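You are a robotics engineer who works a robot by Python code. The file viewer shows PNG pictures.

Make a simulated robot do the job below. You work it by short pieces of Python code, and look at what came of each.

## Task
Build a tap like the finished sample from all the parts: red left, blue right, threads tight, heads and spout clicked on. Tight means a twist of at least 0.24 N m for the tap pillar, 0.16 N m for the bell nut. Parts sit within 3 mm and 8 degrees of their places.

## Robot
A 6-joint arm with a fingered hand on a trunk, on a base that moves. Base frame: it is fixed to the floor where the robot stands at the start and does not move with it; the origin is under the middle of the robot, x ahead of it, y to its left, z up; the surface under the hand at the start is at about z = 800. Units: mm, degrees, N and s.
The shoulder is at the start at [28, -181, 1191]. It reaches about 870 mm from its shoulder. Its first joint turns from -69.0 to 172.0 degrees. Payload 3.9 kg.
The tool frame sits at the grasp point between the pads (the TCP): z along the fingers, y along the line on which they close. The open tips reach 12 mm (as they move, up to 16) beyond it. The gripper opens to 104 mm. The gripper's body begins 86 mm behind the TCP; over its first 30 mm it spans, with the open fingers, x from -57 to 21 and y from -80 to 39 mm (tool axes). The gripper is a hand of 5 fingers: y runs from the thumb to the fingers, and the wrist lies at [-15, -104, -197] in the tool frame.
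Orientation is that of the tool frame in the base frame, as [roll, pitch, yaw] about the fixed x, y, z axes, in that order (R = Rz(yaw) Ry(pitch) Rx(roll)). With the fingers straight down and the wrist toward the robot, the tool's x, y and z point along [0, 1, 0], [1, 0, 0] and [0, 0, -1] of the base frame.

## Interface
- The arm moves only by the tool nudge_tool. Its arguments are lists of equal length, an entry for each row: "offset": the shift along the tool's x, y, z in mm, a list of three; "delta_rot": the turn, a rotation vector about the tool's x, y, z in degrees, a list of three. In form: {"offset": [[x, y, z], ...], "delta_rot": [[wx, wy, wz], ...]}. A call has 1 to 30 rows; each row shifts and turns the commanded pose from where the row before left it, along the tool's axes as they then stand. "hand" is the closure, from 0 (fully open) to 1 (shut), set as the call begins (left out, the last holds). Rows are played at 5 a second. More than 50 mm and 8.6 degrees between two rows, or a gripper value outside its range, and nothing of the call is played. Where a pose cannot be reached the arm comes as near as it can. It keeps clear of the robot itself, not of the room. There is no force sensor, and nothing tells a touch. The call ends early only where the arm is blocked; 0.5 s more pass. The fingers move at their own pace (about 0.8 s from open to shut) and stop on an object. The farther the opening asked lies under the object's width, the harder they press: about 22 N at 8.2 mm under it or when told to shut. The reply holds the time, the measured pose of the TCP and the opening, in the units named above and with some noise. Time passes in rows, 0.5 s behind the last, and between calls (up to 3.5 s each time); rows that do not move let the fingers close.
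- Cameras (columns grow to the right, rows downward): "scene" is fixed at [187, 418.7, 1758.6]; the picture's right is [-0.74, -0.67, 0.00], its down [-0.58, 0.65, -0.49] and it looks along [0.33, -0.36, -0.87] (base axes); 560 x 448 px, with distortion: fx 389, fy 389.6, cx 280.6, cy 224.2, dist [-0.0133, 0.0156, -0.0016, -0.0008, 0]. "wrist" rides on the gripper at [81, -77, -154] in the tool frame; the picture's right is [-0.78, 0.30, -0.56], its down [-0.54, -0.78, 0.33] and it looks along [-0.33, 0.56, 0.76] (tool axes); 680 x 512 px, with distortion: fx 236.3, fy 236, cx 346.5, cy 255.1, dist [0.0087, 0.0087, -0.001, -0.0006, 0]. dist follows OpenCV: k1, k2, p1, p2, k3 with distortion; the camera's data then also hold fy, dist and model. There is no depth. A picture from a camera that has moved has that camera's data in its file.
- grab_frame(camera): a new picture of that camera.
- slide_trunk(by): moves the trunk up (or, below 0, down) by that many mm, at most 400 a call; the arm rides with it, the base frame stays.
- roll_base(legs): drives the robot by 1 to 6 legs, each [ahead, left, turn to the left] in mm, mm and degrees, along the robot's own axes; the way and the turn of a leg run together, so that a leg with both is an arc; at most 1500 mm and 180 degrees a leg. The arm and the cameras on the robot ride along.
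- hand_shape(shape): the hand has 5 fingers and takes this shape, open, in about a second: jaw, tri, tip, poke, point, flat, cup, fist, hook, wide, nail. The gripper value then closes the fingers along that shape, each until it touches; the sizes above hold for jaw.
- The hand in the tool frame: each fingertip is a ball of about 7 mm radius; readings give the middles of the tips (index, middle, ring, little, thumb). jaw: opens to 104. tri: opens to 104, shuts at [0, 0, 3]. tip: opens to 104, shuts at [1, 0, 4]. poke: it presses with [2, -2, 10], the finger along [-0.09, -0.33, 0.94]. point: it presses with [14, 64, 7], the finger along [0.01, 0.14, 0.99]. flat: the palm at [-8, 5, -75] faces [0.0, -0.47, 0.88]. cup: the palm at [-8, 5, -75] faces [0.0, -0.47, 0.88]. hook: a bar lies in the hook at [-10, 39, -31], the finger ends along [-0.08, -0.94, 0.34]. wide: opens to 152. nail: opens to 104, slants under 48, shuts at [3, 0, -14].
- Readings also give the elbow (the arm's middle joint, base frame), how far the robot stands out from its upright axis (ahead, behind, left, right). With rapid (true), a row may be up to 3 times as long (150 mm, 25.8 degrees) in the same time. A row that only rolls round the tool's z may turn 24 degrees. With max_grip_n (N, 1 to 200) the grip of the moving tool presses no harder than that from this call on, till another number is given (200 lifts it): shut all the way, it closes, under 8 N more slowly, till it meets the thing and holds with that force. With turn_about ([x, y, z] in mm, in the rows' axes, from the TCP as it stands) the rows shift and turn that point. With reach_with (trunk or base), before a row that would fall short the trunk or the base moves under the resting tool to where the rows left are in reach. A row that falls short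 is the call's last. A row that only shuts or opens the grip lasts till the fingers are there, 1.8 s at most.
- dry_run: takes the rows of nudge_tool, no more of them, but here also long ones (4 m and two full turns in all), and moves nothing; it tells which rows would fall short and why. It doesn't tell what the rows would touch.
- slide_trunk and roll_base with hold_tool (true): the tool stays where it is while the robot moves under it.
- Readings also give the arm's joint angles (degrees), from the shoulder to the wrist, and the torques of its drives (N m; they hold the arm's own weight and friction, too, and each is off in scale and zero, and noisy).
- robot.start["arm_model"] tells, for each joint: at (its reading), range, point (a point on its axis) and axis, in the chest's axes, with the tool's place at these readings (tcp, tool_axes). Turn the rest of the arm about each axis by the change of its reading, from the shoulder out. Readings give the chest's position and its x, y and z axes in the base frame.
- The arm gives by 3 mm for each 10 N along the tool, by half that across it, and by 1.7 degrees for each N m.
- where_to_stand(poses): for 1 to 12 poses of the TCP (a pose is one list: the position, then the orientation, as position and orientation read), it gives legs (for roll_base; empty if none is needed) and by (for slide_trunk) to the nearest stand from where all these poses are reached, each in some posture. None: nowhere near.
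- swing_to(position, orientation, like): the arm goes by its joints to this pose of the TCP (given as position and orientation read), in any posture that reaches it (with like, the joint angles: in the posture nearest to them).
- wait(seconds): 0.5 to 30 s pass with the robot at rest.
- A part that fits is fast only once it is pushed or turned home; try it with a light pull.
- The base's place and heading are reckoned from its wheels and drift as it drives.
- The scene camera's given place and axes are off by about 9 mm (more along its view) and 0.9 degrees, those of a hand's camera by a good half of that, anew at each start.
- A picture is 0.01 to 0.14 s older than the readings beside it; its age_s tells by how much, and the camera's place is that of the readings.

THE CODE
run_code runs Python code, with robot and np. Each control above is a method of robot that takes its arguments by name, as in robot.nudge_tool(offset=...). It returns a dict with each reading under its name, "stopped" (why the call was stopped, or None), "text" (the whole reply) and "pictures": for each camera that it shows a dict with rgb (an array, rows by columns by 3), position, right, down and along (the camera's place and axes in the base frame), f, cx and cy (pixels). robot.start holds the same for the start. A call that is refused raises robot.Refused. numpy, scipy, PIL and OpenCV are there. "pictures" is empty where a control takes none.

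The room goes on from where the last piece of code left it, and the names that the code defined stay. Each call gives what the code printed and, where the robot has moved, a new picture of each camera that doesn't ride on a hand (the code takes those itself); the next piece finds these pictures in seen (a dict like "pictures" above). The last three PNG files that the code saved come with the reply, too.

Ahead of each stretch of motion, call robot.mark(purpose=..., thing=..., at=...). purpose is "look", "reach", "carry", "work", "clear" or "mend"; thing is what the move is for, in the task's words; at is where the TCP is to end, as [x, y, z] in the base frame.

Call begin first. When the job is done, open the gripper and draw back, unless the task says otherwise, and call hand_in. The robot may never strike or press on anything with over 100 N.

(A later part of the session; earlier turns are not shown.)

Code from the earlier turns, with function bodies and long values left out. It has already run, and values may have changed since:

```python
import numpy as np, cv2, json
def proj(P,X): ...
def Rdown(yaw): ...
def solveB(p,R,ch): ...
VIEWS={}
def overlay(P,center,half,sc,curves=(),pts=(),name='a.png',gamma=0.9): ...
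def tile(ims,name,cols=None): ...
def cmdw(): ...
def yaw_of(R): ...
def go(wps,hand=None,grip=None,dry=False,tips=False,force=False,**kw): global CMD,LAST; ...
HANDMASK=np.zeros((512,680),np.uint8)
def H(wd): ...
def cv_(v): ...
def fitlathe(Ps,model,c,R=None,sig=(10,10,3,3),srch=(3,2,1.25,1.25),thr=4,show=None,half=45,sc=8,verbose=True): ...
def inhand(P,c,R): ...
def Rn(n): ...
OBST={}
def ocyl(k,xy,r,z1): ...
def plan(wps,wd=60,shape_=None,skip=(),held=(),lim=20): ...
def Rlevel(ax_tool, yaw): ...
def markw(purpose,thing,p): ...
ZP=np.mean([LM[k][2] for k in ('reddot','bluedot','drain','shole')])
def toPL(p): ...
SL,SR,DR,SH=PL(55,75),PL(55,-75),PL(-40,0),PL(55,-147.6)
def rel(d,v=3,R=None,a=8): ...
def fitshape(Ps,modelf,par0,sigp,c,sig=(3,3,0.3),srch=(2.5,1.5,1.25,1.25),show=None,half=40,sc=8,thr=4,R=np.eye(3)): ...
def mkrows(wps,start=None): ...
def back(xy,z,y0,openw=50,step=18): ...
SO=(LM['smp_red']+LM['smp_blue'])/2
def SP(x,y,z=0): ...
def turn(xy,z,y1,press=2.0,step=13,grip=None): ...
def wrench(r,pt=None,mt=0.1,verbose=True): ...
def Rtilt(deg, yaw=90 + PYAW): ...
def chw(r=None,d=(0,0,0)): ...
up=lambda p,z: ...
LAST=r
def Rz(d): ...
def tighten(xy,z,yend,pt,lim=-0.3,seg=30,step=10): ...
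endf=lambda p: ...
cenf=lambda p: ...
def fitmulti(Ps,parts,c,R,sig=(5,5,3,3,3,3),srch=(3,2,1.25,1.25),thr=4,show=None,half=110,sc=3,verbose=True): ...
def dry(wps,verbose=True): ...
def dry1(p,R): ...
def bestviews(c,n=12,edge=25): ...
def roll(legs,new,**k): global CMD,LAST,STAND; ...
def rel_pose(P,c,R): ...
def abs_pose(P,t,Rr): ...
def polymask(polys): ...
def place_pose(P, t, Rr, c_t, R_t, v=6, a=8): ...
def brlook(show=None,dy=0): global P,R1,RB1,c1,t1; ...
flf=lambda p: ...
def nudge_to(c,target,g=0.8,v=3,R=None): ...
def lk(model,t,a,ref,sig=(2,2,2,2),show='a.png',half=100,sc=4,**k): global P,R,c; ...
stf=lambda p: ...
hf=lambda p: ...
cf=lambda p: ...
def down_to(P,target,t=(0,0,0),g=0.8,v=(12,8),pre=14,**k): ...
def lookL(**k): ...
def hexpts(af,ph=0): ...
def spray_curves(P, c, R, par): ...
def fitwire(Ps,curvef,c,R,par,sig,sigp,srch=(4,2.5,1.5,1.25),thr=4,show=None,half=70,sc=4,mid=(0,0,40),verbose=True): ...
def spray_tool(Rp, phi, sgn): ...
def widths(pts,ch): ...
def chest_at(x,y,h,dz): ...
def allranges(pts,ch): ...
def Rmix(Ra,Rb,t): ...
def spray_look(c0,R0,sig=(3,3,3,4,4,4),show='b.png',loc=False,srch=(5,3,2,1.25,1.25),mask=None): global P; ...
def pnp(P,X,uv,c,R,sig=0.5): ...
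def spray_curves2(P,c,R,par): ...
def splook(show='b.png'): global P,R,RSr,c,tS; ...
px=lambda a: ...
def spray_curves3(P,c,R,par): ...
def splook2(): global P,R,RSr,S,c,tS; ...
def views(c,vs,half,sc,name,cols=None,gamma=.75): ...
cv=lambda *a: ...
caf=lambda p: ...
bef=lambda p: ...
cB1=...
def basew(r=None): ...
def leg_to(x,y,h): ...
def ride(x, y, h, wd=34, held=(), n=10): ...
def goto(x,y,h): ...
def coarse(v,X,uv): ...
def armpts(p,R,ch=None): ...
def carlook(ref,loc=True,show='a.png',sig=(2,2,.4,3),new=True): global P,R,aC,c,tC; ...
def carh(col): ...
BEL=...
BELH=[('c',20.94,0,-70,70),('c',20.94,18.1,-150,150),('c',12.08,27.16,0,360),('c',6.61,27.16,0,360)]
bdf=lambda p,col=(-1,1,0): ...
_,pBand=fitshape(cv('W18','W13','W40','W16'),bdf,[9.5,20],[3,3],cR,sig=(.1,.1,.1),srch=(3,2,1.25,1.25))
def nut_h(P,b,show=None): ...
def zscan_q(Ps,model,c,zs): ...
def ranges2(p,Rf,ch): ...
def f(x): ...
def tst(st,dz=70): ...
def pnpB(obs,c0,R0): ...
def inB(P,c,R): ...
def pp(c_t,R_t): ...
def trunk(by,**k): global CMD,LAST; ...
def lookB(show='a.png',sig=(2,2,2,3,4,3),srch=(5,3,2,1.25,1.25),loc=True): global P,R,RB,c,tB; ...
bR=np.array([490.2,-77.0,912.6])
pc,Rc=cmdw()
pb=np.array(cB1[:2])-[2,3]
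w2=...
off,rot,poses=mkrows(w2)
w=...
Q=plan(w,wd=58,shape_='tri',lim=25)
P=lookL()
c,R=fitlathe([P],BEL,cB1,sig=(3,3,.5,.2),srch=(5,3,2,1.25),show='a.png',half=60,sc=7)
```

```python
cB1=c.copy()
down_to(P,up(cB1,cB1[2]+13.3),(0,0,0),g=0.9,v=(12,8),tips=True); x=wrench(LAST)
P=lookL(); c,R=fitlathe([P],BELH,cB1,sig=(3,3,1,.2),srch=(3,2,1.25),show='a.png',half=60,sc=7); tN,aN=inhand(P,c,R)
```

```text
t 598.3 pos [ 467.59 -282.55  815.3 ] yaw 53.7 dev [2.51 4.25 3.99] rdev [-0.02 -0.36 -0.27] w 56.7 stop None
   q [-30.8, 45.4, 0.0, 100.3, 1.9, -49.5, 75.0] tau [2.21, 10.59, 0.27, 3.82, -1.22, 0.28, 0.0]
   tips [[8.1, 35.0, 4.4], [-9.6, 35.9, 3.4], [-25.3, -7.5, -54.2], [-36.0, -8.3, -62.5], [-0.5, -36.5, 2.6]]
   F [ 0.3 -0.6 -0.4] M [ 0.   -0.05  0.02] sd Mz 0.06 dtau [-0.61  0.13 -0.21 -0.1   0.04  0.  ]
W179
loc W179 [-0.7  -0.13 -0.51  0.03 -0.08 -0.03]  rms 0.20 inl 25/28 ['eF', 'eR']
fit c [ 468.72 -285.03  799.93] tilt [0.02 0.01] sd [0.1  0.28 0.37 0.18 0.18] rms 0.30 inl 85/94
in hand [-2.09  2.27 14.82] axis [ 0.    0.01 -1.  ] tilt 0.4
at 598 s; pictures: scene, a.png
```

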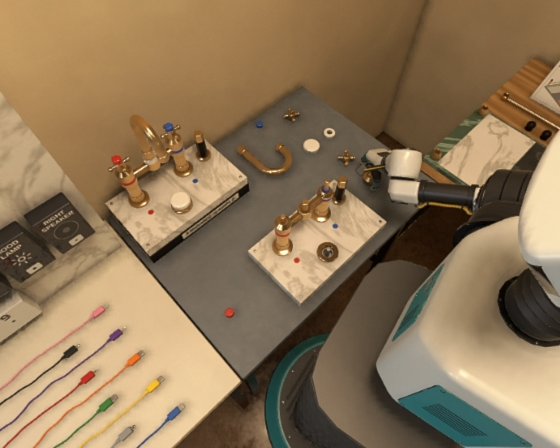

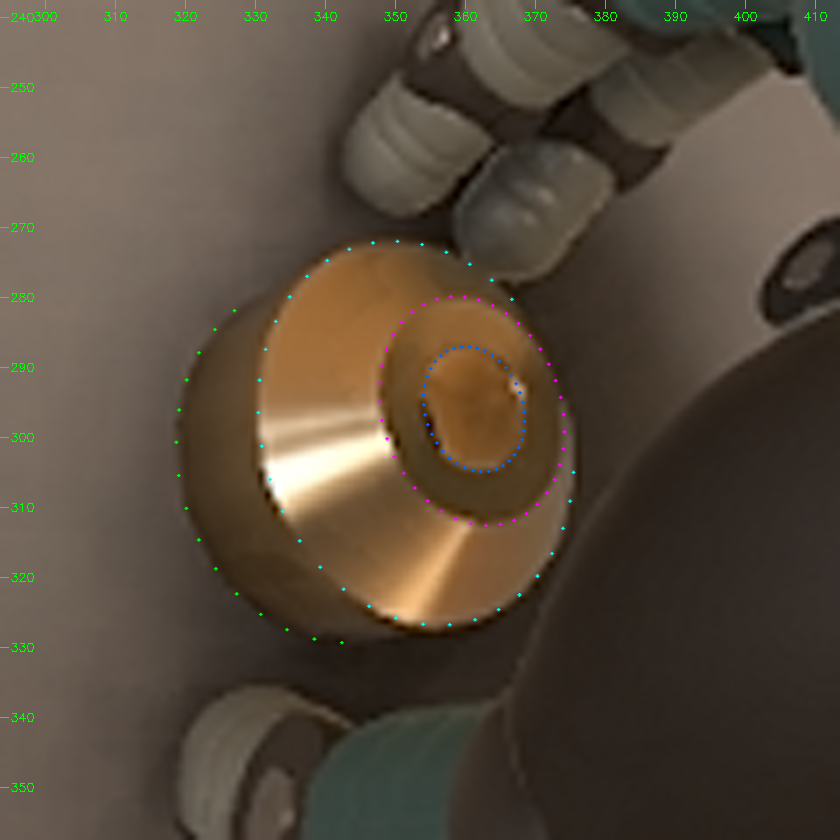

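```python
Rm=P['tw'][1]
go([rel(Rm@[-1.7,1.7,1.2],4),(None,3)],hand=1,tips=True)
OBST.pop('bell1'); markw('carry','bell nut',up(bR,958))
go([rel([2,1,12],6),rel([12,8,42],14)],tips=True)
tN=np.array([0,0,13.5]); aN=np.array([0,0,-1.])
tN,aN=lk(BELH,tN,aN,up(bR,0),half=60,sc=7)
```

```text
t 599.6 pos [ 467.25 -286.14  814.2 ] yaw 53.7 dev [1.79 3.03 4.09] rdev [-0.02 -0.36 -0.27] w 34.3 stop None
   q [-30.6, 45.3, 0.0, 99.7, 2.1, -49.0, 74.9] tau [2.37, 10.73, 0.31, 3.82, -1.24, 0.32, -0.07]
   tips [[8.4, 22.6, 3.8], [-9.3, 22.5, 4.2], [-24.6, -6.3, -56.0], [-36.0, -8.3, -62.5], [-0.3, -26.8, 2.8]]
t 601.4 pos [ 481.35 -277.31  856.5 ] yaw 53.6 dev [3.9  3.87 4.39] rdev [ 0.07 -0.42 -0.37] w 32.5 stop None
   q [-33.0, 53.0, 0.0, 106.8, 6.1, -54.3, 79.9] tau [3.01, 10.94, 0.3, 3.43, -1.14, 0.09, -0.07]
   tips [[8.4, 22.6, 3.8], [-9.3, 22.5, 4.2], [-25.5, -5.2, -66.3], [-36.3, -6.2, -70.0], [-0.2, -26.4, 3.8]]
W180
loc W180 [-0.74  0.35 -0.55 -0.03 -0.09 -0.01]  rms 0.15 inl 36/37 ['eF', 'eR', 'sFR']
fit c [ 481.18 -276.65  841.43] tilt [0.05 1.45] sd [0.27 0.41 0.5  0.46 0.59] rms 0.20 inl 56/59
in hand [-0.01 -0.2  13.62] axis [ 0.01  0.02 -1.  ] tilt 1.4
off [  -9.02 -199.65  841.43]
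at 601 s; pictures: scene, a.png
```

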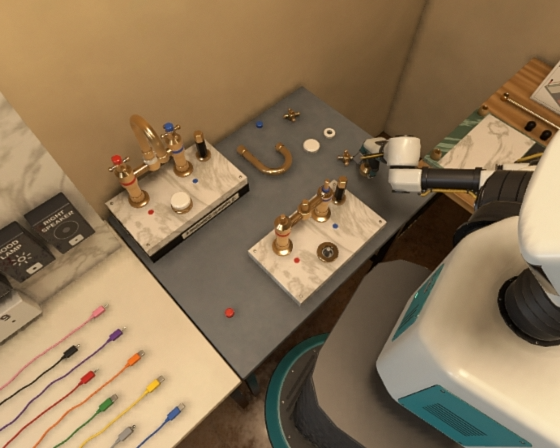

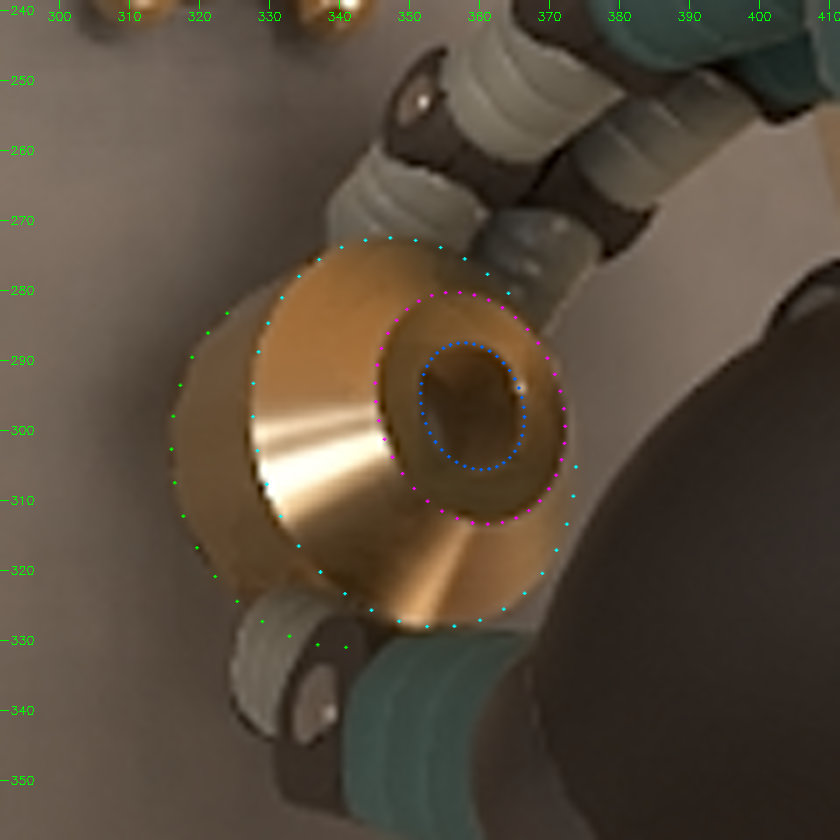

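```python
xy=bR[:2]-[3,3]
w=[((560,-240,915),95,26,8.5),((575,-150,1000),150,26,8.5),((520,-88,1014),184,20,8.5),((*xy,1008),Rlevel(aN,192),12,8)]
Q=plan(w,wd=34,shape_='tri',held=[(0,0,0,14,'nut'),(12,0,5,9,'nut'),(-12,0,5,9,'nut')],lim=20); print(Q[-1].round())
go(w,tips=True)
tN,aN=lk(BELH,tN,aN,up(bR,ZP+159.4),half=70,sc=6)
cb_,_=fitlathe([P],bdf(pBand),bR,sig=(1,1,.01,.01),srch=(2,1.25,1.25)); print(cb_-bR)
```

```text
model q min [-33.  54. 104.  11. -95. -65.] max [ 10.  72. 114.  97. -38.  73.] bad []
clear stemR/nut 3@19, stemR/tip 12@18
20 rows
[  6.  56. 114.  97. -95. -65.]
t 605.8 pos [ 492.2   -77.52 1011.3 ] yaw -168.4 dev [5.   2.48 3.3 ] rdev [-0.13 -0.35 -0.38] w 30.0 stop None
   q [6.7, 55.8, 0.0, 115.0, 96.6, -94.9, -62.8] tau [9.4, 11.41, 0.29, 3.18, 0.05, 0.29, 0.02]
   tips [[7.7, 23.1, 3.2], [-9.2, 21.5, 3.1], [-25.5, -5.2, -66.3], [-36.3, -6.2, -70.0], [0.1, -25.0, 3.0]]
W181
loc W181 [ 1.16 -0.54  1.09  0.04  0.17 -0.08]  rms 0.14 inl 229/233 ['reddot', 'bluedot', 'eF', 'eR', 'eN', 'eL', 'sFR', 'sNR', 'sNL', 'smp_sNR', 'smp_sFR', 'esR']
fit c [492.3  -74.81 997.81] tilt [0.8  0.43] sd [0.27 0.35 0.47 0.5  0.44] rms 0.30 inl 66/71
in hand [ 0.01 -0.12 13.72] axis [ 0.01  0.01 -1.  ] tilt 0.6
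off [2.1  2.19 7.63]
fit c [489.94 -77.25 912.6 ] tilt [-0.  0.] sd [0.18 0.15 0.01 0.01 0.01] rms 0.29 inl 22/23
[-0.26 -0.25  0.  ]
at 606 s; pictures: scene, a.png
```

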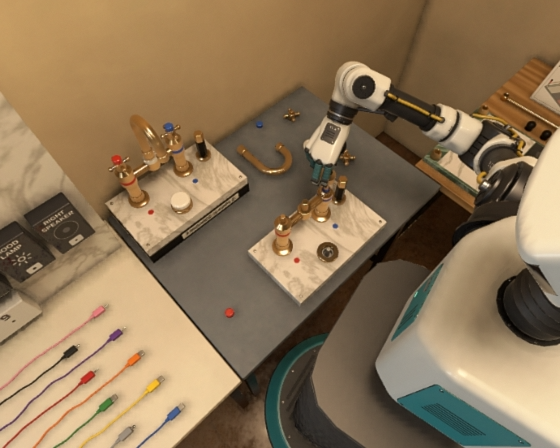

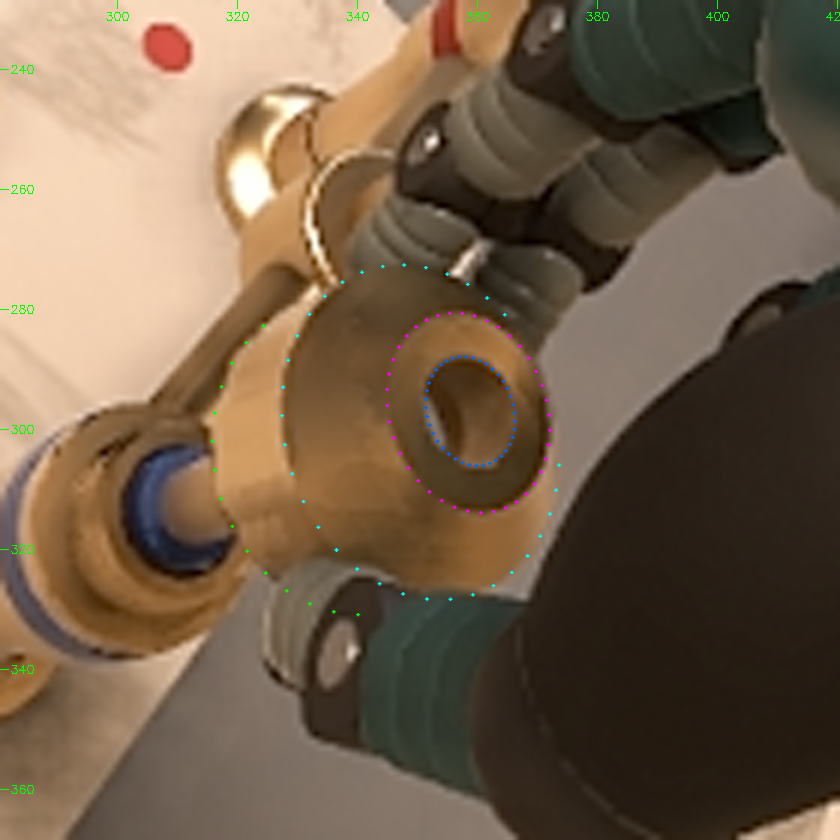

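```python
_yaw_of=yaw_of
def yaw_of(R):
    y=_yaw_of(R); return y+360 if y<-100 else y
bR=np.array([490.05,-77.15,912.6])
go([nudge_to(c,up(bR,990),g=0.9,v=5)]+[(nudge_to(c,up(bR,979),g=0.9,v=6))])
tN,aN=lk(BELH,tN,aN,up(bR,ZP+159.4),half=70,sc=6)
cb_,_=fitlathe([P],bdf(pBand),bR,sig=(1,1,.01,.01),srch=(2,1.25,1.25)); print(cb_-bR)
```

```text
t 607.3 pos [487.99 -78.47 993.6 ] yaw 191.6 dev [2.82 3.63 4.41] rdev [-0.13 -0.35 -0.38] w 30.4 stop None
   q [4.5, 54.9, 0.0, 114.3, 94.9, -93.9, -64.8] tau [8.79, 12.32, 0.33, 3.47, 0.1, 0.38, -0.02]
W182
loc W182 [ 1.61 -0.47  1.64 -0.03  0.21 -0.03]  rms 0.16 inl 227/232 ['reddot', 'bluedot', 'eF', 'eR', 'eN', 'eL', 'sFR', 'sNR', 'smp_sNR', 'esR']
fit c [488.24 -77.36 980.03] tilt [0.07 0.67] sd [0.27 0.35 0.48 0.57 0.45] rms 0.16 inl 63/67
in hand [ 0.16 -0.18 13.23] axis [-0.  0. -1.] tilt 0.2
off [ -1.81  -0.21 -10.15]
fit c [489.78 -77.51 912.6 ] tilt [-0.  0.] sd [0.17 0.14 0.01 0.01 0.01] rms 0.26 inl 22/23
[-0.27 -0.36  0.  ]
at 607 s; pictures: scene, a.png
```

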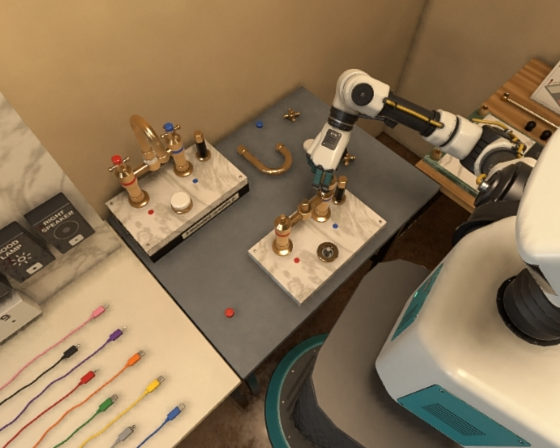

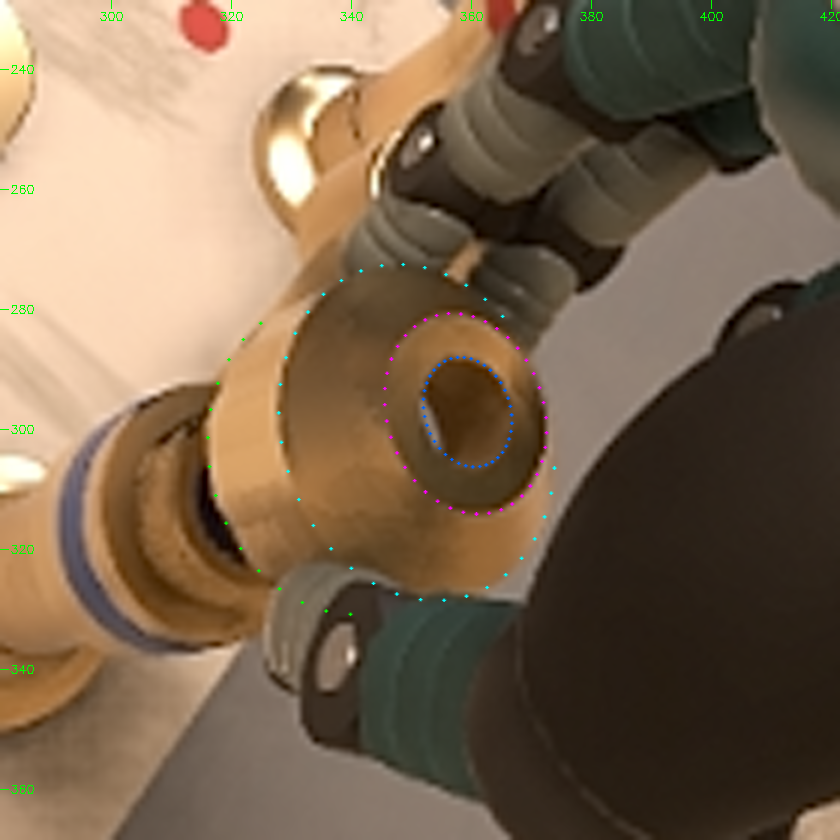

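```python
go([rel([1.3,0,-2.5],3),rel([1.3,0,-17],3)]); x=wrench(LAST)
tN,aN=lk(BELH[:3],tN,aN,up(bR,ZP+116.6),half=70,sc=6)
```

```text
t 608.9 pos [488.47 -80.48 974.5 ] yaw 191.6 dev [1.99 1.63 2.31] rdev [-0.13 -0.35 -0.38] w 30.5 stop None
   q [3.8, 52.2, 0.0, 112.7, 92.0, -94.5, -66.8] tau [8.38, 11.23, 0.28, 3.66, 0.07, 0.28, -0.02]
   F [-0.4  0.1 -0.2] M [-0.01 -0.02  0.02] sd Mz 0.06 dtau [-0.58  0.31  0.12  0.03 -0.04 -0.02]
W183
loc W183 [ 0.11 -1.11  1.56  0.03 -0.   -0.01]  rms 0.14 inl 212/218 ['reddot', 'bluedot', 'eF', 'eR', 'eN', 'eL', 'sFR', 'sNR', 'sNL', 'smp_sNR', 'esR']
fit c [489.16 -77.41 962.25] tilt [-0.19  0.01] sd [0.33 0.45 0.55 0.73 0.5 ] rms 0.14 inl 46/47
in hand [-0.23  0.05 13.38] axis [-0.    0.01 -1.  ] tilt 0.3
off [-0.89 -0.26 14.86]
at 609 s; pictures: scene, a.png
```

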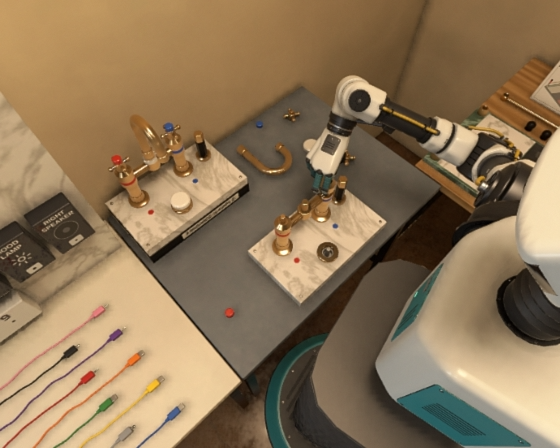

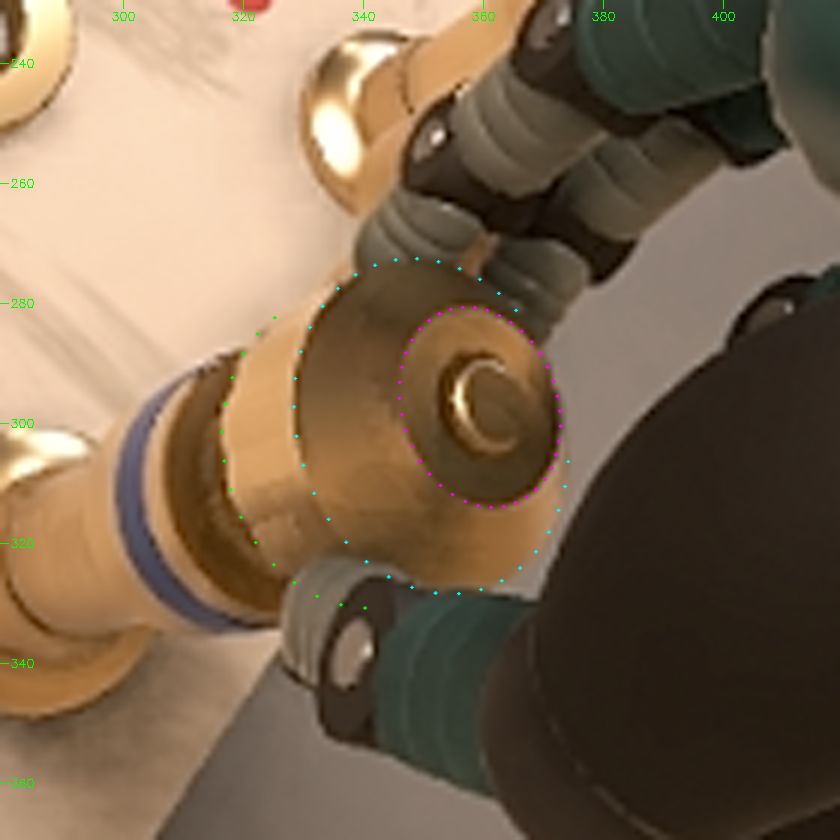

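```python
go([rel([0.7,0.2,-16.5],3.4)]); x=wrench(LAST); P=lookL(verbose=False); h=nut_h(P,bR,show='a.png')
pc,_=cmdw(); xy=pc[:2]; print(pc,P['tw'][0])
for z in (955,949):
    for y1 in (60,55,50,45):
        off,rot,poses=mkrows([((*xy,z),y,30,14) for y in np.linspace(192,y1,12)]); print(z,y1,robot.dry_run(offset=off,delta_rot=rot)['text'][:100].split('\n')[0])
for y1 in (195,200,205,210):
    off,rot,poses=mkrows([((*xy,952),y1,30,8)]); print(y1,robot.dry_run(offset=off,delta_rot=rot)['text'][:100].split('\n')[0])
```

```text
t 610.1 pos [490.28 -79.6  960.5 ] yaw 191.7 dev [3.1  2.3  4.81] rdev [ 0.07 -0.31 -0.28] w 30.5 stop None
   q [3.7, 49.6, 0.0, 110.9, 89.5, -95.5, -68.7] tau [7.92, 11.11, 0.2, 3.21, -0.07, 0.33, -0.08]
   F [ 0.4 -0.1 -2.7] M [ 0.06 -0.    0.03] sd Mz 0.06 dtau [-1.09  0.43 -0.6  -0.12  0.03 -0.08]
W184
nut bottom 116.53 [-0.21 -0.24 -0.  ] [-0.03  0.04]
[487.17 -81.9  955.69] [490.18 -77.21 960.36]
955 60 every row is in reach
955 55 every row is in reach
955 50 every row is in reach
955 45 would fall short: row 12 (row 12: the arm would meet the robot's body; short by 0.0 mm and 4.0 degre
949 60 every row is in reach
949 55 every row is in reach
949 50 every row is in reach
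949 45 would fall short: row 12 (row 12: the arm would meet the robot's body; short by 0.0 mm and 4.0 degre
195 every row is in reach
200 every row is in reach
205 every row is in reach
210 every row is in reach
at 610 s; pictures: scene, a.png
```

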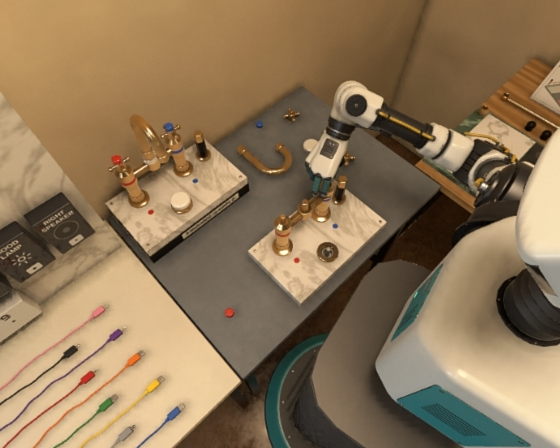

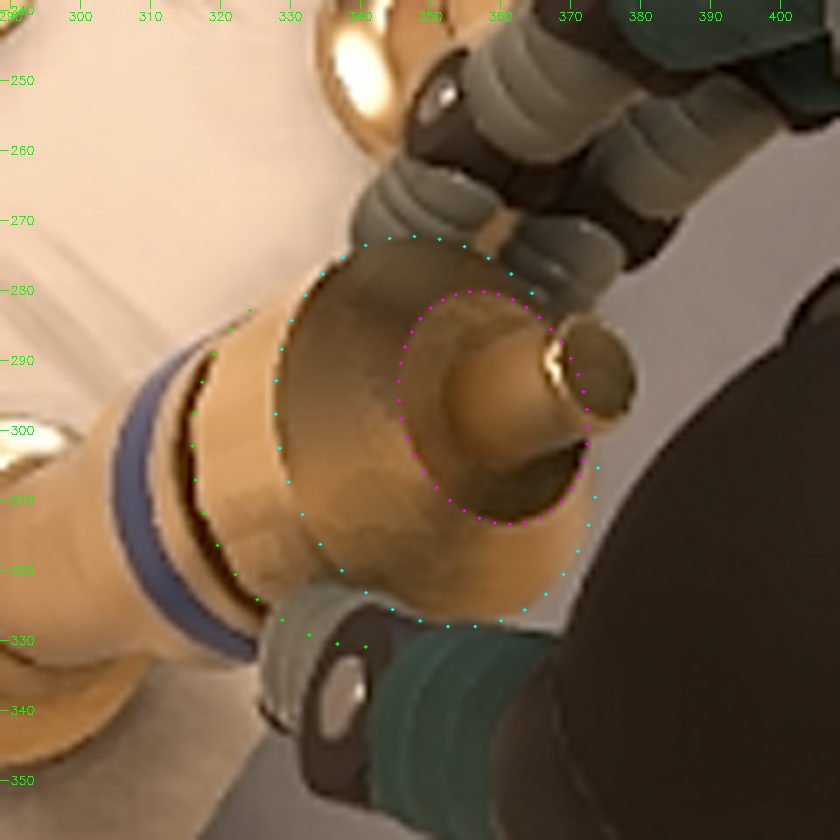

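```python
markw('work','bell nut',up(bR,957))
zc=956.6
go([((*xy,zc-2.6),y,30,14) for y in np.linspace(192,55,12)[1:]],tips=True); x=wrench(LAST,(*bR[:2],zc))
P=lookL(verbose=False); h=nut_h(P,bR); print(P['tw'][0]-bR)
zc-=0.5; back(xy,zc,205,openw=56); P=lookL(verbose=False); h=nut_h(P,bR,show='a.png'); print(P['tw'][0]-bR)
```

```text
t 612.7 pos [490.09 -78.4  960.2 ] yaw 55.0 dev [2.92 3.51 6.2 ] rdev [-0.29 -0.41  0.03] w 30.3 stop None
   q [-7.7, 4.1, 0.0, 128.7, -21.7, -92.7, 38.8] tau [4.23, 1.67, 0.26, 4.14, -0.62, 0.13, -0.07]
   tips [[7.5, 23.3, 3.4], [-9.7, 22.1, 2.0], [-25.5, -5.2, -66.3], [-36.3, -6.2, -70.0], [0.2, -24.8, 3.4]]
   F [-0.2 -0.4 -5.2] M [ 0.   -0.01  0.01] sd Mz 0.06 dtau [-1.96 -0.5  -1.81  0.46 -0.5  -0.07]
W185
nut bottom 116.67 [ 0.23 -0.05  0.  ] [-0.19 -0.03]
[-0.44 -0.7  46.93]
t 616.5 pos [490.  -77.5 958.8] yaw 204.9 dev [2.83 4.41 2.7 ] rdev [ 0.04 -0.09 -0.07] w 55.9 stop None
   q [9.2, 43.0, 0.0, 108.4, 85.8, -109.1, -78.4] tau [10.0, 9.73, 0.29, 3.94, 0.06, 0.11, 0.0]
W186
nut bottom 115.95 [-0.14 -0.22 -0.  ] [0.02 0.  ]
[ 1.36  1.23 47.57]
at 616 s; pictures: scene, a.png
```

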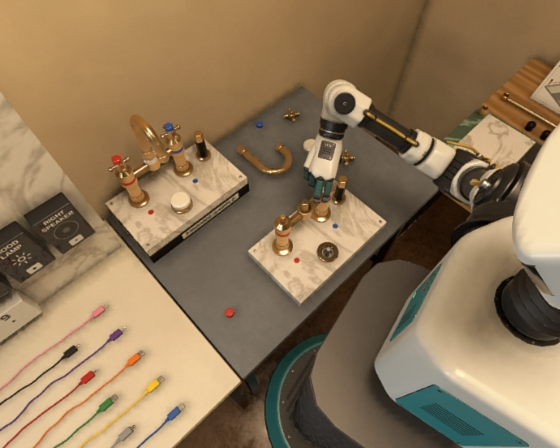

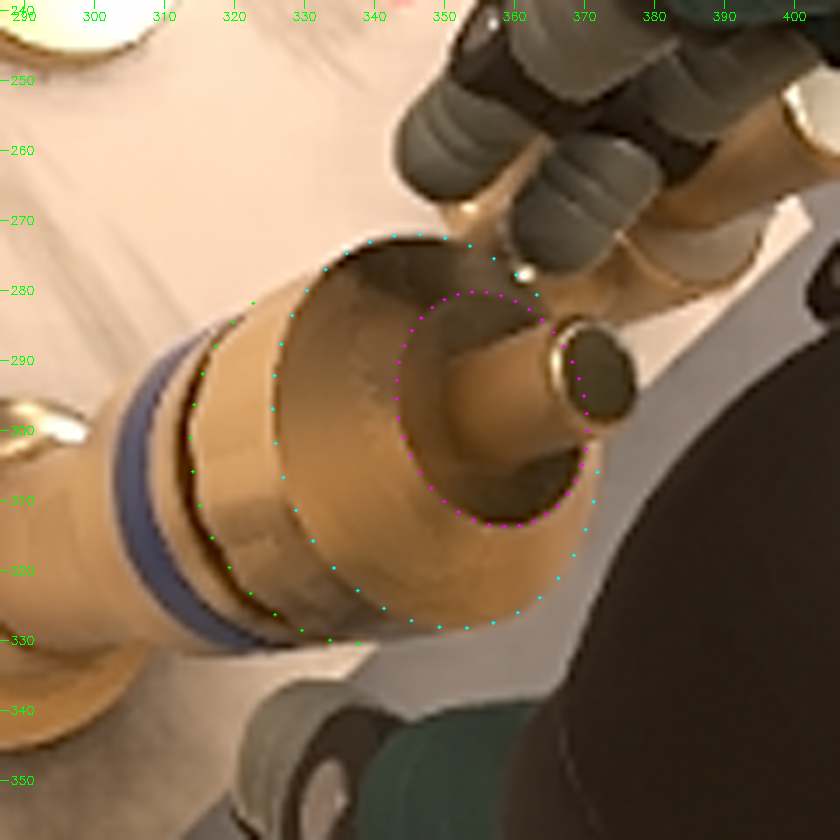

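```python
xy=xy-[0.4,0.3]
for i in range(4):
    turn(xy,zc,55,press=2.4); x=wrench(LAST,(*bR[:2],zc))
    if x[5]<-0.2: break
    zc-=0.6; back(xy,zc,205,openw=56); P=lookL(verbose=False); h=nut_h(P,bR)
print(zc)
```

```text
t 620.4 pos [487.18 -79.26 958.  ] yaw 55.2 dev [0.41 2.94 4.3 ] rdev [-0.12 -0.52  0.23] w 29.6 stop None
   q [-8.1, 4.0, 0.0, 128.8, -21.6, -92.5, 38.8] tau [6.01, 1.42, 0.28, 5.68, -0.92, 0.55, -0.02]
   tips [[8.4, 22.4, 3.9], [-10.4, 20.7, 3.7], [-25.2, -3.9, -65.8], [-36.9, -4.8, -70.6], [1.2, -25.3, 2.9]]
   F [-0.2  0.6 -0.7] M [-0.02  0.01  0.01] sd Mz 0.06 dtau [-0.09 -0.72 -0.29  0.16 -0.08 -0.02]
t 624.4 pos [488.48 -78.98 958.6 ] yaw 205.1 dev [1.71 3.23 3.1 ] rdev [ 0.08 -0.18  0.13] w 55.4 stop None
   q [9.0, 43.0, 0.0, 108.2, 85.7, -109.0, -78.8] tau [9.82, 10.02, 0.29, 4.04, 0.01, 0.18, -0.01]
W187
nut bottom 115.31 [-0.11  0.69  0.  ] [-0.02  0.04]
t 628.5 pos [488.   -77.97 956.4 ] yaw 55.1 dev [1.22 4.23 3.3 ] rdev [-0.2  -0.11  0.13] w 31.2 stop None
   q [-7.9, 4.1, 0.0, 128.6, -21.5, -92.8, 38.9] tau [5.58, 2.85, 0.31, 5.28, -1.51, 0.56, -0.05]
   tips [[10.1, 23.5, 4.1], [-9.4, 24.5, 4.5], [-25.1, -3.5, -66.6], [-37.6, -6.5, -70.3], [0.6, -23.8, 2.9]]
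   F [ 0.9 -3.1 -1.8] M [-0.01 -0.01 -0.01] sd Mz 0.06 dtau [-0.56  0.67 -0.68 -0.43 -0.06 -0.05]
t 632.6 pos [489.   -77.39 957.7 ] yaw 205.1 dev [2.23 4.82 2.8 ] rdev [0.09 0.04 0.13] w 55.4 stop None
   q [9.2, 42.7, 0.0, 108.0, 85.6, -109.3, -78.7] tau [9.78, 9.59, 0.28, 4.37, 0.03, 0.08, 0.01]
W188
nut bottom 114.66 [-0.42 -0.12  0.  ] [-0.13  0.08]
t 636.3 pos [489.19 -78.19 955.  ] yaw 54.7 dev [2.42 4.02 2.5 ] rdev [-0.21 -0.47 -0.27] w 30.3 stop None
   q [-7.8, 3.5, 0.0, 128.3, -22.3, -92.3, 39.0] tau [4.63, 1.31, 0.3, 4.84, -0.61, 0.24, 0.0]
   tips [[9.4, 22.0, 3.9], [-8.9, 23.8, 4.2], [-25.2, -4.2, -66.3], [-37.1, -4.7, -69.3], [0.1, -25.0, 3.7]]
   F [-0.6  0.8 -3.3] M [ 0.   -0.02 -0.04] sd Mz 0.06 dtau [-1.54 -0.74 -1.14  0.47 -0.39  0.  ]
t 640.2 pos [488.7  -77.98 957.2 ] yaw 205.2 dev [1.92 4.22 2.9 ] rdev [ 0.22 -0.23  0.23] w 55.5 stop None
   q [8.9, 43.0, 0.0, 108.1, 85.8, -108.9, -79.1] tau [9.81, 9.68, 0.25, 4.5, 0.03, 0.07, 0.01]
W189
nut bottom 114.21 [-0.31  0.05  0.  ] [-0.11  0.04]
t 644.3 pos [489.31 -76.59 954.7 ] yaw 54.7 dev [2.54 5.62 2.8 ] rdev [ 0.21 -0.39 -0.27] w 30.8 stop None
   q [-8.0, 4.0, 0.0, 128.4, -21.6, -92.4, 39.5] tau [4.03, 2.29, 0.26, 4.39, -1.35, -0.18, -0.13]
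   tips [[9.2, 22.1, 3.7], [-10.4, 23.6, 4.1], [-24.8, -4.0, -64.5], [-37.3, -4.6, -71.0], [1.1, -24.9, 2.9]]
   F [-1.7 -3.1 -3.9] M [-0.01  0.   -0.04] sd Mz 0.06 dtau [-2.1   0.14 -1.59 -0.27 -0.81 -0.13]
t 648.2 pos [489.09 -78.59 956.9 ] yaw 205.2 dev [2.31 3.62 3.2 ] rdev [ 0.18 -0.14  0.23] w 55.1 stop None
   q [9.0, 42.8, 0.0, 107.8, 85.5, -109.0, -79.4] tau [9.74, 10.13, 0.3, 4.23, 0.02, 0.1, 0.01]
W190
nut bottom 113.67 [-0.47 -0.17  0.  ] [-0.09  0.05]
953.6999999999999
at 648 s; pictures: scene
```

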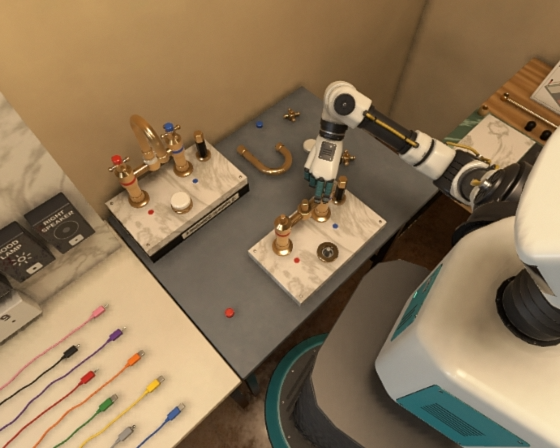

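```python
for i in range(4):
    turn(xy,zc,55,press=2.2); x=wrench(LAST,(*bR[:2],zc))
    if x[5]<-0.2: break
    zc-=0.55; back(xy,zc,205,openw=56); P=lookL(verbose=False); h=nut_h(P,bR,show='a.png')
print(zc)
```

```text
t 652.2 pos [489.38 -79.19 954.9 ] yaw 54.5 dev [2.61 3.01 3.4 ] rdev [-0.2  -0.11 -0.47] w 31.7 stop None
   q [-7.9, 3.3, 0.0, 128.1, -22.5, -92.3, 39.0] tau [4.31, 2.16, 0.32, 6.02, -1.36, 0.13, -0.04]
   tips [[9.0, 23.2, 4.2], [-9.6, 22.8, 4.5], [-25.1, -4.6, -65.7], [-37.0, -6.3, -70.5], [-0.4, -25.2, 3.7]]
   F [-2.8 -0.9  0.2] M [ 0.01 -0.05 -0.05] sd Mz 0.06 dtau [-1.84  0.16  0.03 -0.27 -0.49 -0.04]
t 655.9 pos [489.78 -79.09 956.2 ] yaw 205.2 dev [3.01 3.11 3.05] rdev [ 0.22 -0.23  0.23] w 55.5 stop None
   q [8.8, 42.9, 0.0, 107.9, 85.6, -108.8, -79.4] tau [9.92, 9.76, 0.31, 4.04, 0.02, 0.08, 0.0]
W191
nut bottom 113.04 [-0.46 -0.17 -0.  ] [-0.14  0.07]
t 660.5 pos [489.37 -79.79 954.8 ] yaw 54.9 dev [2.6  2.41 3.85] rdev [-0.15 -0.38 -0.07] w 32.7 stop None
   q [-8.0, 3.5, 0.0, 128.1, -22.2, -91.9, 38.9] tau [5.42, 0.47, 0.3, 5.22, -0.39, 0.6, -0.03]
   tips [[9.3, 22.5, 3.8], [-8.7, 23.0, 3.1], [-25.2, -4.2, -66.0], [-37.1, -4.5, -70.6], [0.5, -25.0, 3.4]]
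   F [ 0.3  2.3 -2.5] M [-0.02 -0.02  0.07] sd Mz 0.06 dtau [-0.73 -1.57 -0.78  0.7  -0.03 -0.03]
t 664.3 pos [489.5  -77.39 956.2 ] yaw 204.7 dev [2.73 4.81 3.6 ] rdev [-0.01 -0.22 -0.27] w 55.3 stop None
   q [8.8, 42.8, 0.0, 108.0, 85.2, -108.7, -78.9] tau [9.94, 9.68, 0.19, 4.39, 0.03, 0.09, 0.02]
W192
nut bottom 112.12 [0.64 0.23 0.  ] [0.06 0.01]
t 667.9 pos [488.48 -79.58 953.9 ] yaw 55.0 dev [1.7  2.63 3.5 ] rdev [-0.12 -0.52  0.03] w 30.2 stop None
   q [-8.4, 4.0, 0.0, 128.2, -21.7, -91.7, 39.4] tau [4.45, 1.27, 0.27, 4.6, -0.66, 0.13, -0.03]
   tips [[9.8, 23.4, 4.1], [-9.0, 22.3, 3.4], [-25.5, -5.5, -64.8], [-36.7, -4.7, -69.8], [0.4, -24.6, 2.4]]
   F [-0.7  0.4 -3.9] M [-0.01 -0.01 -0.04] sd Mz 0.06 dtau [-1.62 -0.88 -1.41  0.43 -0.5  -0.03]
t 671.7 pos [489.79 -78.79 955.6 ] yaw 204.9 dev [3.01 3.41 3.55] rdev [ 0.17 -0.36 -0.07] w 55.8 stop None
   q [8.9, 42.7, 0.0, 107.8, 85.3, -108.7, -79.1] tau [9.98, 9.63, 0.28, 4.29, 0.04, 0.09, 0.0]
W193
nut bottom 111.62 [ 0.03 -0.22 -0.  ] [-0.08  0.04]
t 675.8 pos [488.68 -79.58 954.1 ] yaw 55.2 dev [1.9  2.62 4.25] rdev [-0.24 -0.69  0.23] w 30.5 stop None
   q [-8.6, 4.0, 0.0, 128.3, -21.8, -91.3, 39.3] tau [5.49, 1.64, 0.38, 5.25, -0.91, 0.48, -0.01]
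   tips [[9.0, 23.5, 4.0], [-9.4, 21.0, 4.0], [-25.0, -5.5, -64.7], [-37.5, -6.2, -69.4], [0.1, -25.1, 2.0]]
   F [ 0.3 -0.1 -2.1] M [-0.01  0.   -0.02] sd Mz 0.06 dtau [-0.54 -0.51 -0.77  0.18 -0.15 -0.01]
t 679.7 pos [489.48 -79.19 955.4 ] yaw 204.8 dev [2.71 3.01 3.9 ] rdev [-0.19 -0.31 -0.17] w 54.8 stop None
   q [8.7, 42.6, 0.0, 108.0, 85.0, -108.8, -79.0] tau [9.87, 9.71, 0.32, 4.47, 0.01, 0.1, 0.01]
W194
nut bottom 111.09 [-0.31 -0.07  0.  ] [-0.02  0.02]
951.5000000000001
at 680 s; pictures: scene, a.png
```

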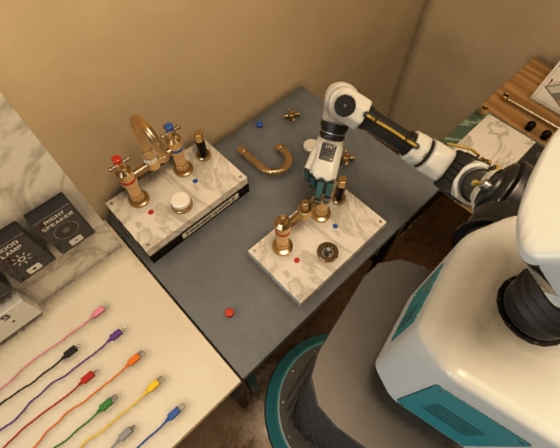

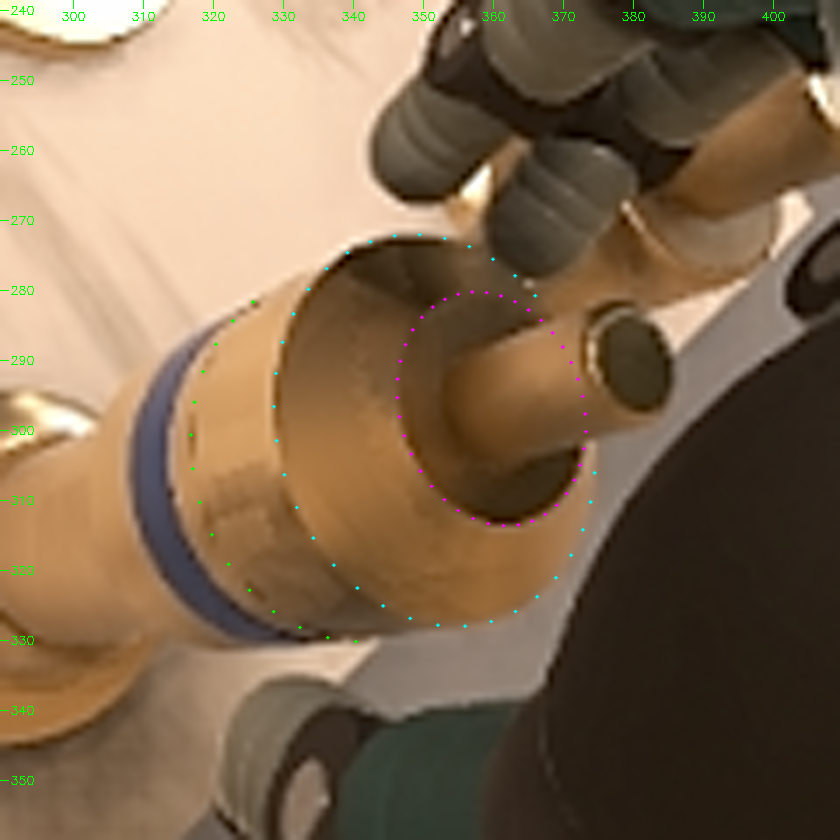

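```python
def tighten2(xy,z,yend,pt,lim=-0.27,seg=20,step=10):
    y=yaw_of(cmdw()[1])
    while y>yend+1:
        y1=max(yend,y-seg); go([((*xy,z),a,30,step+1) for a in np.linspace(y,y1,int(np.ceil((y-y1)/step))+1)[1:]],tips=True); y=y1
        x=wrench(LAST,pt)
        if x[5]<lim or LAST['fingertips'][4][0]<-6.5: return True
    return False
turn(xy,zc,130,press=2.0); x=wrench(LAST,(*bR[:2],zc))
if x[5]>-0.27: print(tighten2(xy,zc-2,52,(*bR[:2],zc)))
```

```text
t 682.8 pos [488.29 -78.78 953.8 ] yaw 129.8 dev [1.51 3.43 4.3 ] rdev [ 0.18 -0.37 -0.17] w 29.0 stop None
   q [-29.6, 68.4, 0.0, 130.3, 48.8, -43.3, 9.8] tau [3.66, 10.7, 0.3, 3.35, -0.74, 0.56, 0.0]
   tips [[11.3, 23.2, 3.8], [-9.8, 22.4, 4.0], [-25.1, -4.9, -64.9], [-37.5, -6.3, -69.7], [-1.5, -25.6, 3.0]]
   F [-1.  -0.1 -1.3] M [-0.   -0.03 -0.01] sd Mz 0.07 dtau [-1.78  0.45 -0.18  0.14 -0.22  0.  ]
t 683.7 pos [487.99 -78.57 953.6 ] yaw 109.9 dev [1.21 3.63 4.1 ] rdev [-0.12 -0.26 -0.07] w 29.0 stop None
   q [-25.5, 50.8, 0.0, 133.5, 29.6, -60.2, 24.8] tau [2.62, 8.74, 0.28, 4.26, -0.72, 0.28, 0.02]
   tips [[10.0, 22.5, 4.3], [-8.3, 23.2, 3.5], [-25.3, -5.3, -66.1], [-37.5, -6.3, -69.7], [-2.4, -23.5, 3.2]]
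   F [-1.8 -0.2 -2. ] M [ 0.   -0.02 -0.06] sd Mz 0.07 dtau [-1.89 -0.13 -0.62  0.33 -0.44  0.02]
t 684.5 pos [487.99 -78.47 953.3 ] yaw 90.3 dev [1.22 3.73 3.8 ] rdev [ 0.1  -0.1   0.33] w 28.7 stop None
   q [-18.8, 30.3, 0.0, 134.3, 12.0, -77.3, 29.4] tau [1.61, 5.84, 0.26, 5.06, -0.89, -0.11, 0.05]
   tips [[9.1, 22.1, 4.1], [-7.9, 23.1, 3.8], [-25.3, -5.3, -66.1], [-37.5, -6.4, -70.8], [-4.5, -24.1, 1.9]]
   F [-3.8 -0.6 -1.5] M [-0.01 -0.06 -0.17] sd Mz 0.06 dtau [-2.92 -0.63 -0.78  0.18 -0.8   0.05]
t 685.5 pos [487.8  -77.67 952.5 ] yaw 70.8 dev [1.02 4.53 3.  ] rdev [-0.29 -0.22  0.83] w 28.7 stop None
   q [-12.5, 12.6, 0.0, 131.8, -8.1, -87.4, 32.4] tau [4.39, 2.23, 0.37, 5.58, -0.7, 0.29, 0.35]
   tips [[9.1, 22.1, 4.1], [-7.9, 23.1, 3.8], [-25.3, -5.3, -66.1], [-37.5, -6.4, -70.8], [-6.1, -24.0, 2.2]]
   F [-1.2  2.1 -1.5] M [-0.01 -0.01 -0.43] sd Mz 0.06 dtau [-0.91 -1.45 -0.53  0.36 -0.38  0.35]
True
at 685 s; pictures: scene
```

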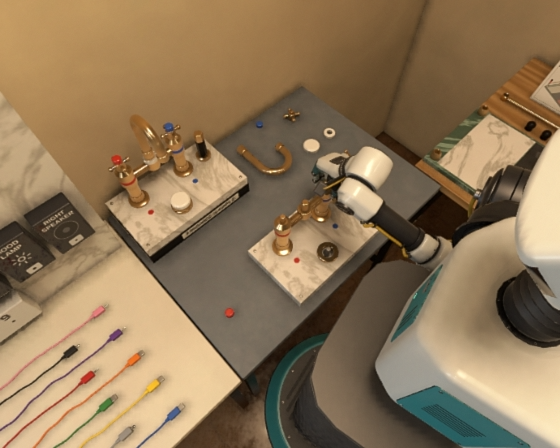

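```python
P=lookL(verbose=False); h=nut_h(P,bR)
ocyl('bellR',bR,21,ZP+138)
def best(c,n=4,ob=0):
    L_=[]
    for v in VIEWS:
        if v[0]!='W': continue
        Q=cv_(v); X=np.array(c,float); d=X-Q['position']; u=proj(Q,X); D=np.linalg.norm(d)
        if d@Q['along']>0.45*D and 25<u[0]<655 and 25<u[1]<487 and HANDMASK[int(u[1]),int(u[0])]==0 and np.hypot(d[0],d[1])/D>ob:
            L_.append((np.linalg.norm(proj(Q,X+[0,0,5])-proj(Q,X-[0,0,5]))/10,v,round(D),Q['position'].round()))
    L_.sort(key=lambda a:-a[0]); out=[]
    for a in L_:
        if all(np.linalg.norm(a[3]-b[3])>40 for b in out): out.append(a)
        if len(out)==n: break
    print([(round(a[0],2),a[1],a[2]) for a in out]); return [a[1] for a in out]
ims=[]
for c_,half in (((682,-263,806),40),((672,-340,805),30),(SP(-48.7,19.7,15) if 0 else (766,180,885),50),((400.4,4.4,845),50)):
    for v in best(c_,4):
        im=overlay(cv_(v),np.array(c_,float),half,int(240/half),name=None,gamma=.9); cv2.putText(im,v,(380,470),0,.7,(255,255,0),2); ims.append(cv2.resize(im,(480,480)))
tile(ims,'a.png',4)
```

```text
W195
nut bottom 110.92 [-0.03  0.29  0.  ] [-0.15 -0.03]
[(np.float64(1.25), 'W138', 342), (np.float64(0.98), 'W179', 290), (np.float64(0.83), 'W77', 408), (np.float64(0.77), 'W51', 307)]
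[(np.float64(0.9), 'W138', 362), (np.float64(0.82), 'W179', 316), (np.float64(0.81), 'W51', 363), (np.float64(0.67), 'W99', 534)]
[(np.float64(2.59), 'W81', 222), (np.float64(1.73), 'W94', 181), (np.float64(1.59), 'W157', 329), (np.float64(1.26), 'W126', 496)]
[(np.float64(4.75), 'W59', 51), (np.float64(3.68), 'W62', 90), (np.float64(1.26), 'W126', 247), (np.float64(1.16), 'W161', 306)]
at 685 s; pictures: a.png
```

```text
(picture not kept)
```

```python
plf=lambda p:[('c',p[0],0,-70,70),('c',p[0],p[1],-80,80),('c',p[2],p[3],0,360)]
cPL,pPL=fitshape(cv('W179','W178','W77','W138'),plf,[25,9,21.5,12.5],[2,2,2,2],(682,-263,801),sig=(3,3,1),show='a.png',half=45,sc=5)
rgf=lambda p:[('c',p[0],0,-70,70),('c',p[0],p[1],-80,80),('c',p[2],p[3],100,260),('c',p[4],p[3],0,360)]
cRG,pRG=fitshape(cv('W179','W178','W51','W138'),rgf,[18,8.5,16.5,10,8.8],[2,2,2,2,2],(672,-340,801),sig=(3,3,1),show='b.png',half=30,sc=7)
print(SO,SP(*toPL(DR)[:2]))
cS,Rr=fitlathe(cv('W94','W159','W170','W157'),plf(pPL),SP(*toPL(DR)[:2],20),sig=(2,2,5,.1),srch=(6,4,2.5,1.5,1.25),show='c.png',half=70,sc=3); print(cS-SP(*toPL(DR)[:2]))
```

```text
shape c [ 680.74 -263.29  801.68] par [25.6   9.75 21.99 13.46] sd [0.51 0.21 0.41 0.13 0.15 0.08 0.18] rms 0.24 inl 170/185
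shape c [ 673.78 -344.77  801.7 ] par [18.86  7.38 17.23  9.02  9.27] sd [0.28 0.24 0.29 0.22 0.2  0.15 0.24 0.08] rms 0.30 inl 199/229
[812.65 177.67 871.27] [772.75 180.39 871.27]
fit c [772.92 180.2  889.09] tilt [-0.05  0.  ] sd [0.1  0.06 0.08 0.09 0.09] rms 0.24 inl 125/142
[ 0.17 -0.19 17.82]
at 685 s; pictures: a.png, b.png, c.png
```

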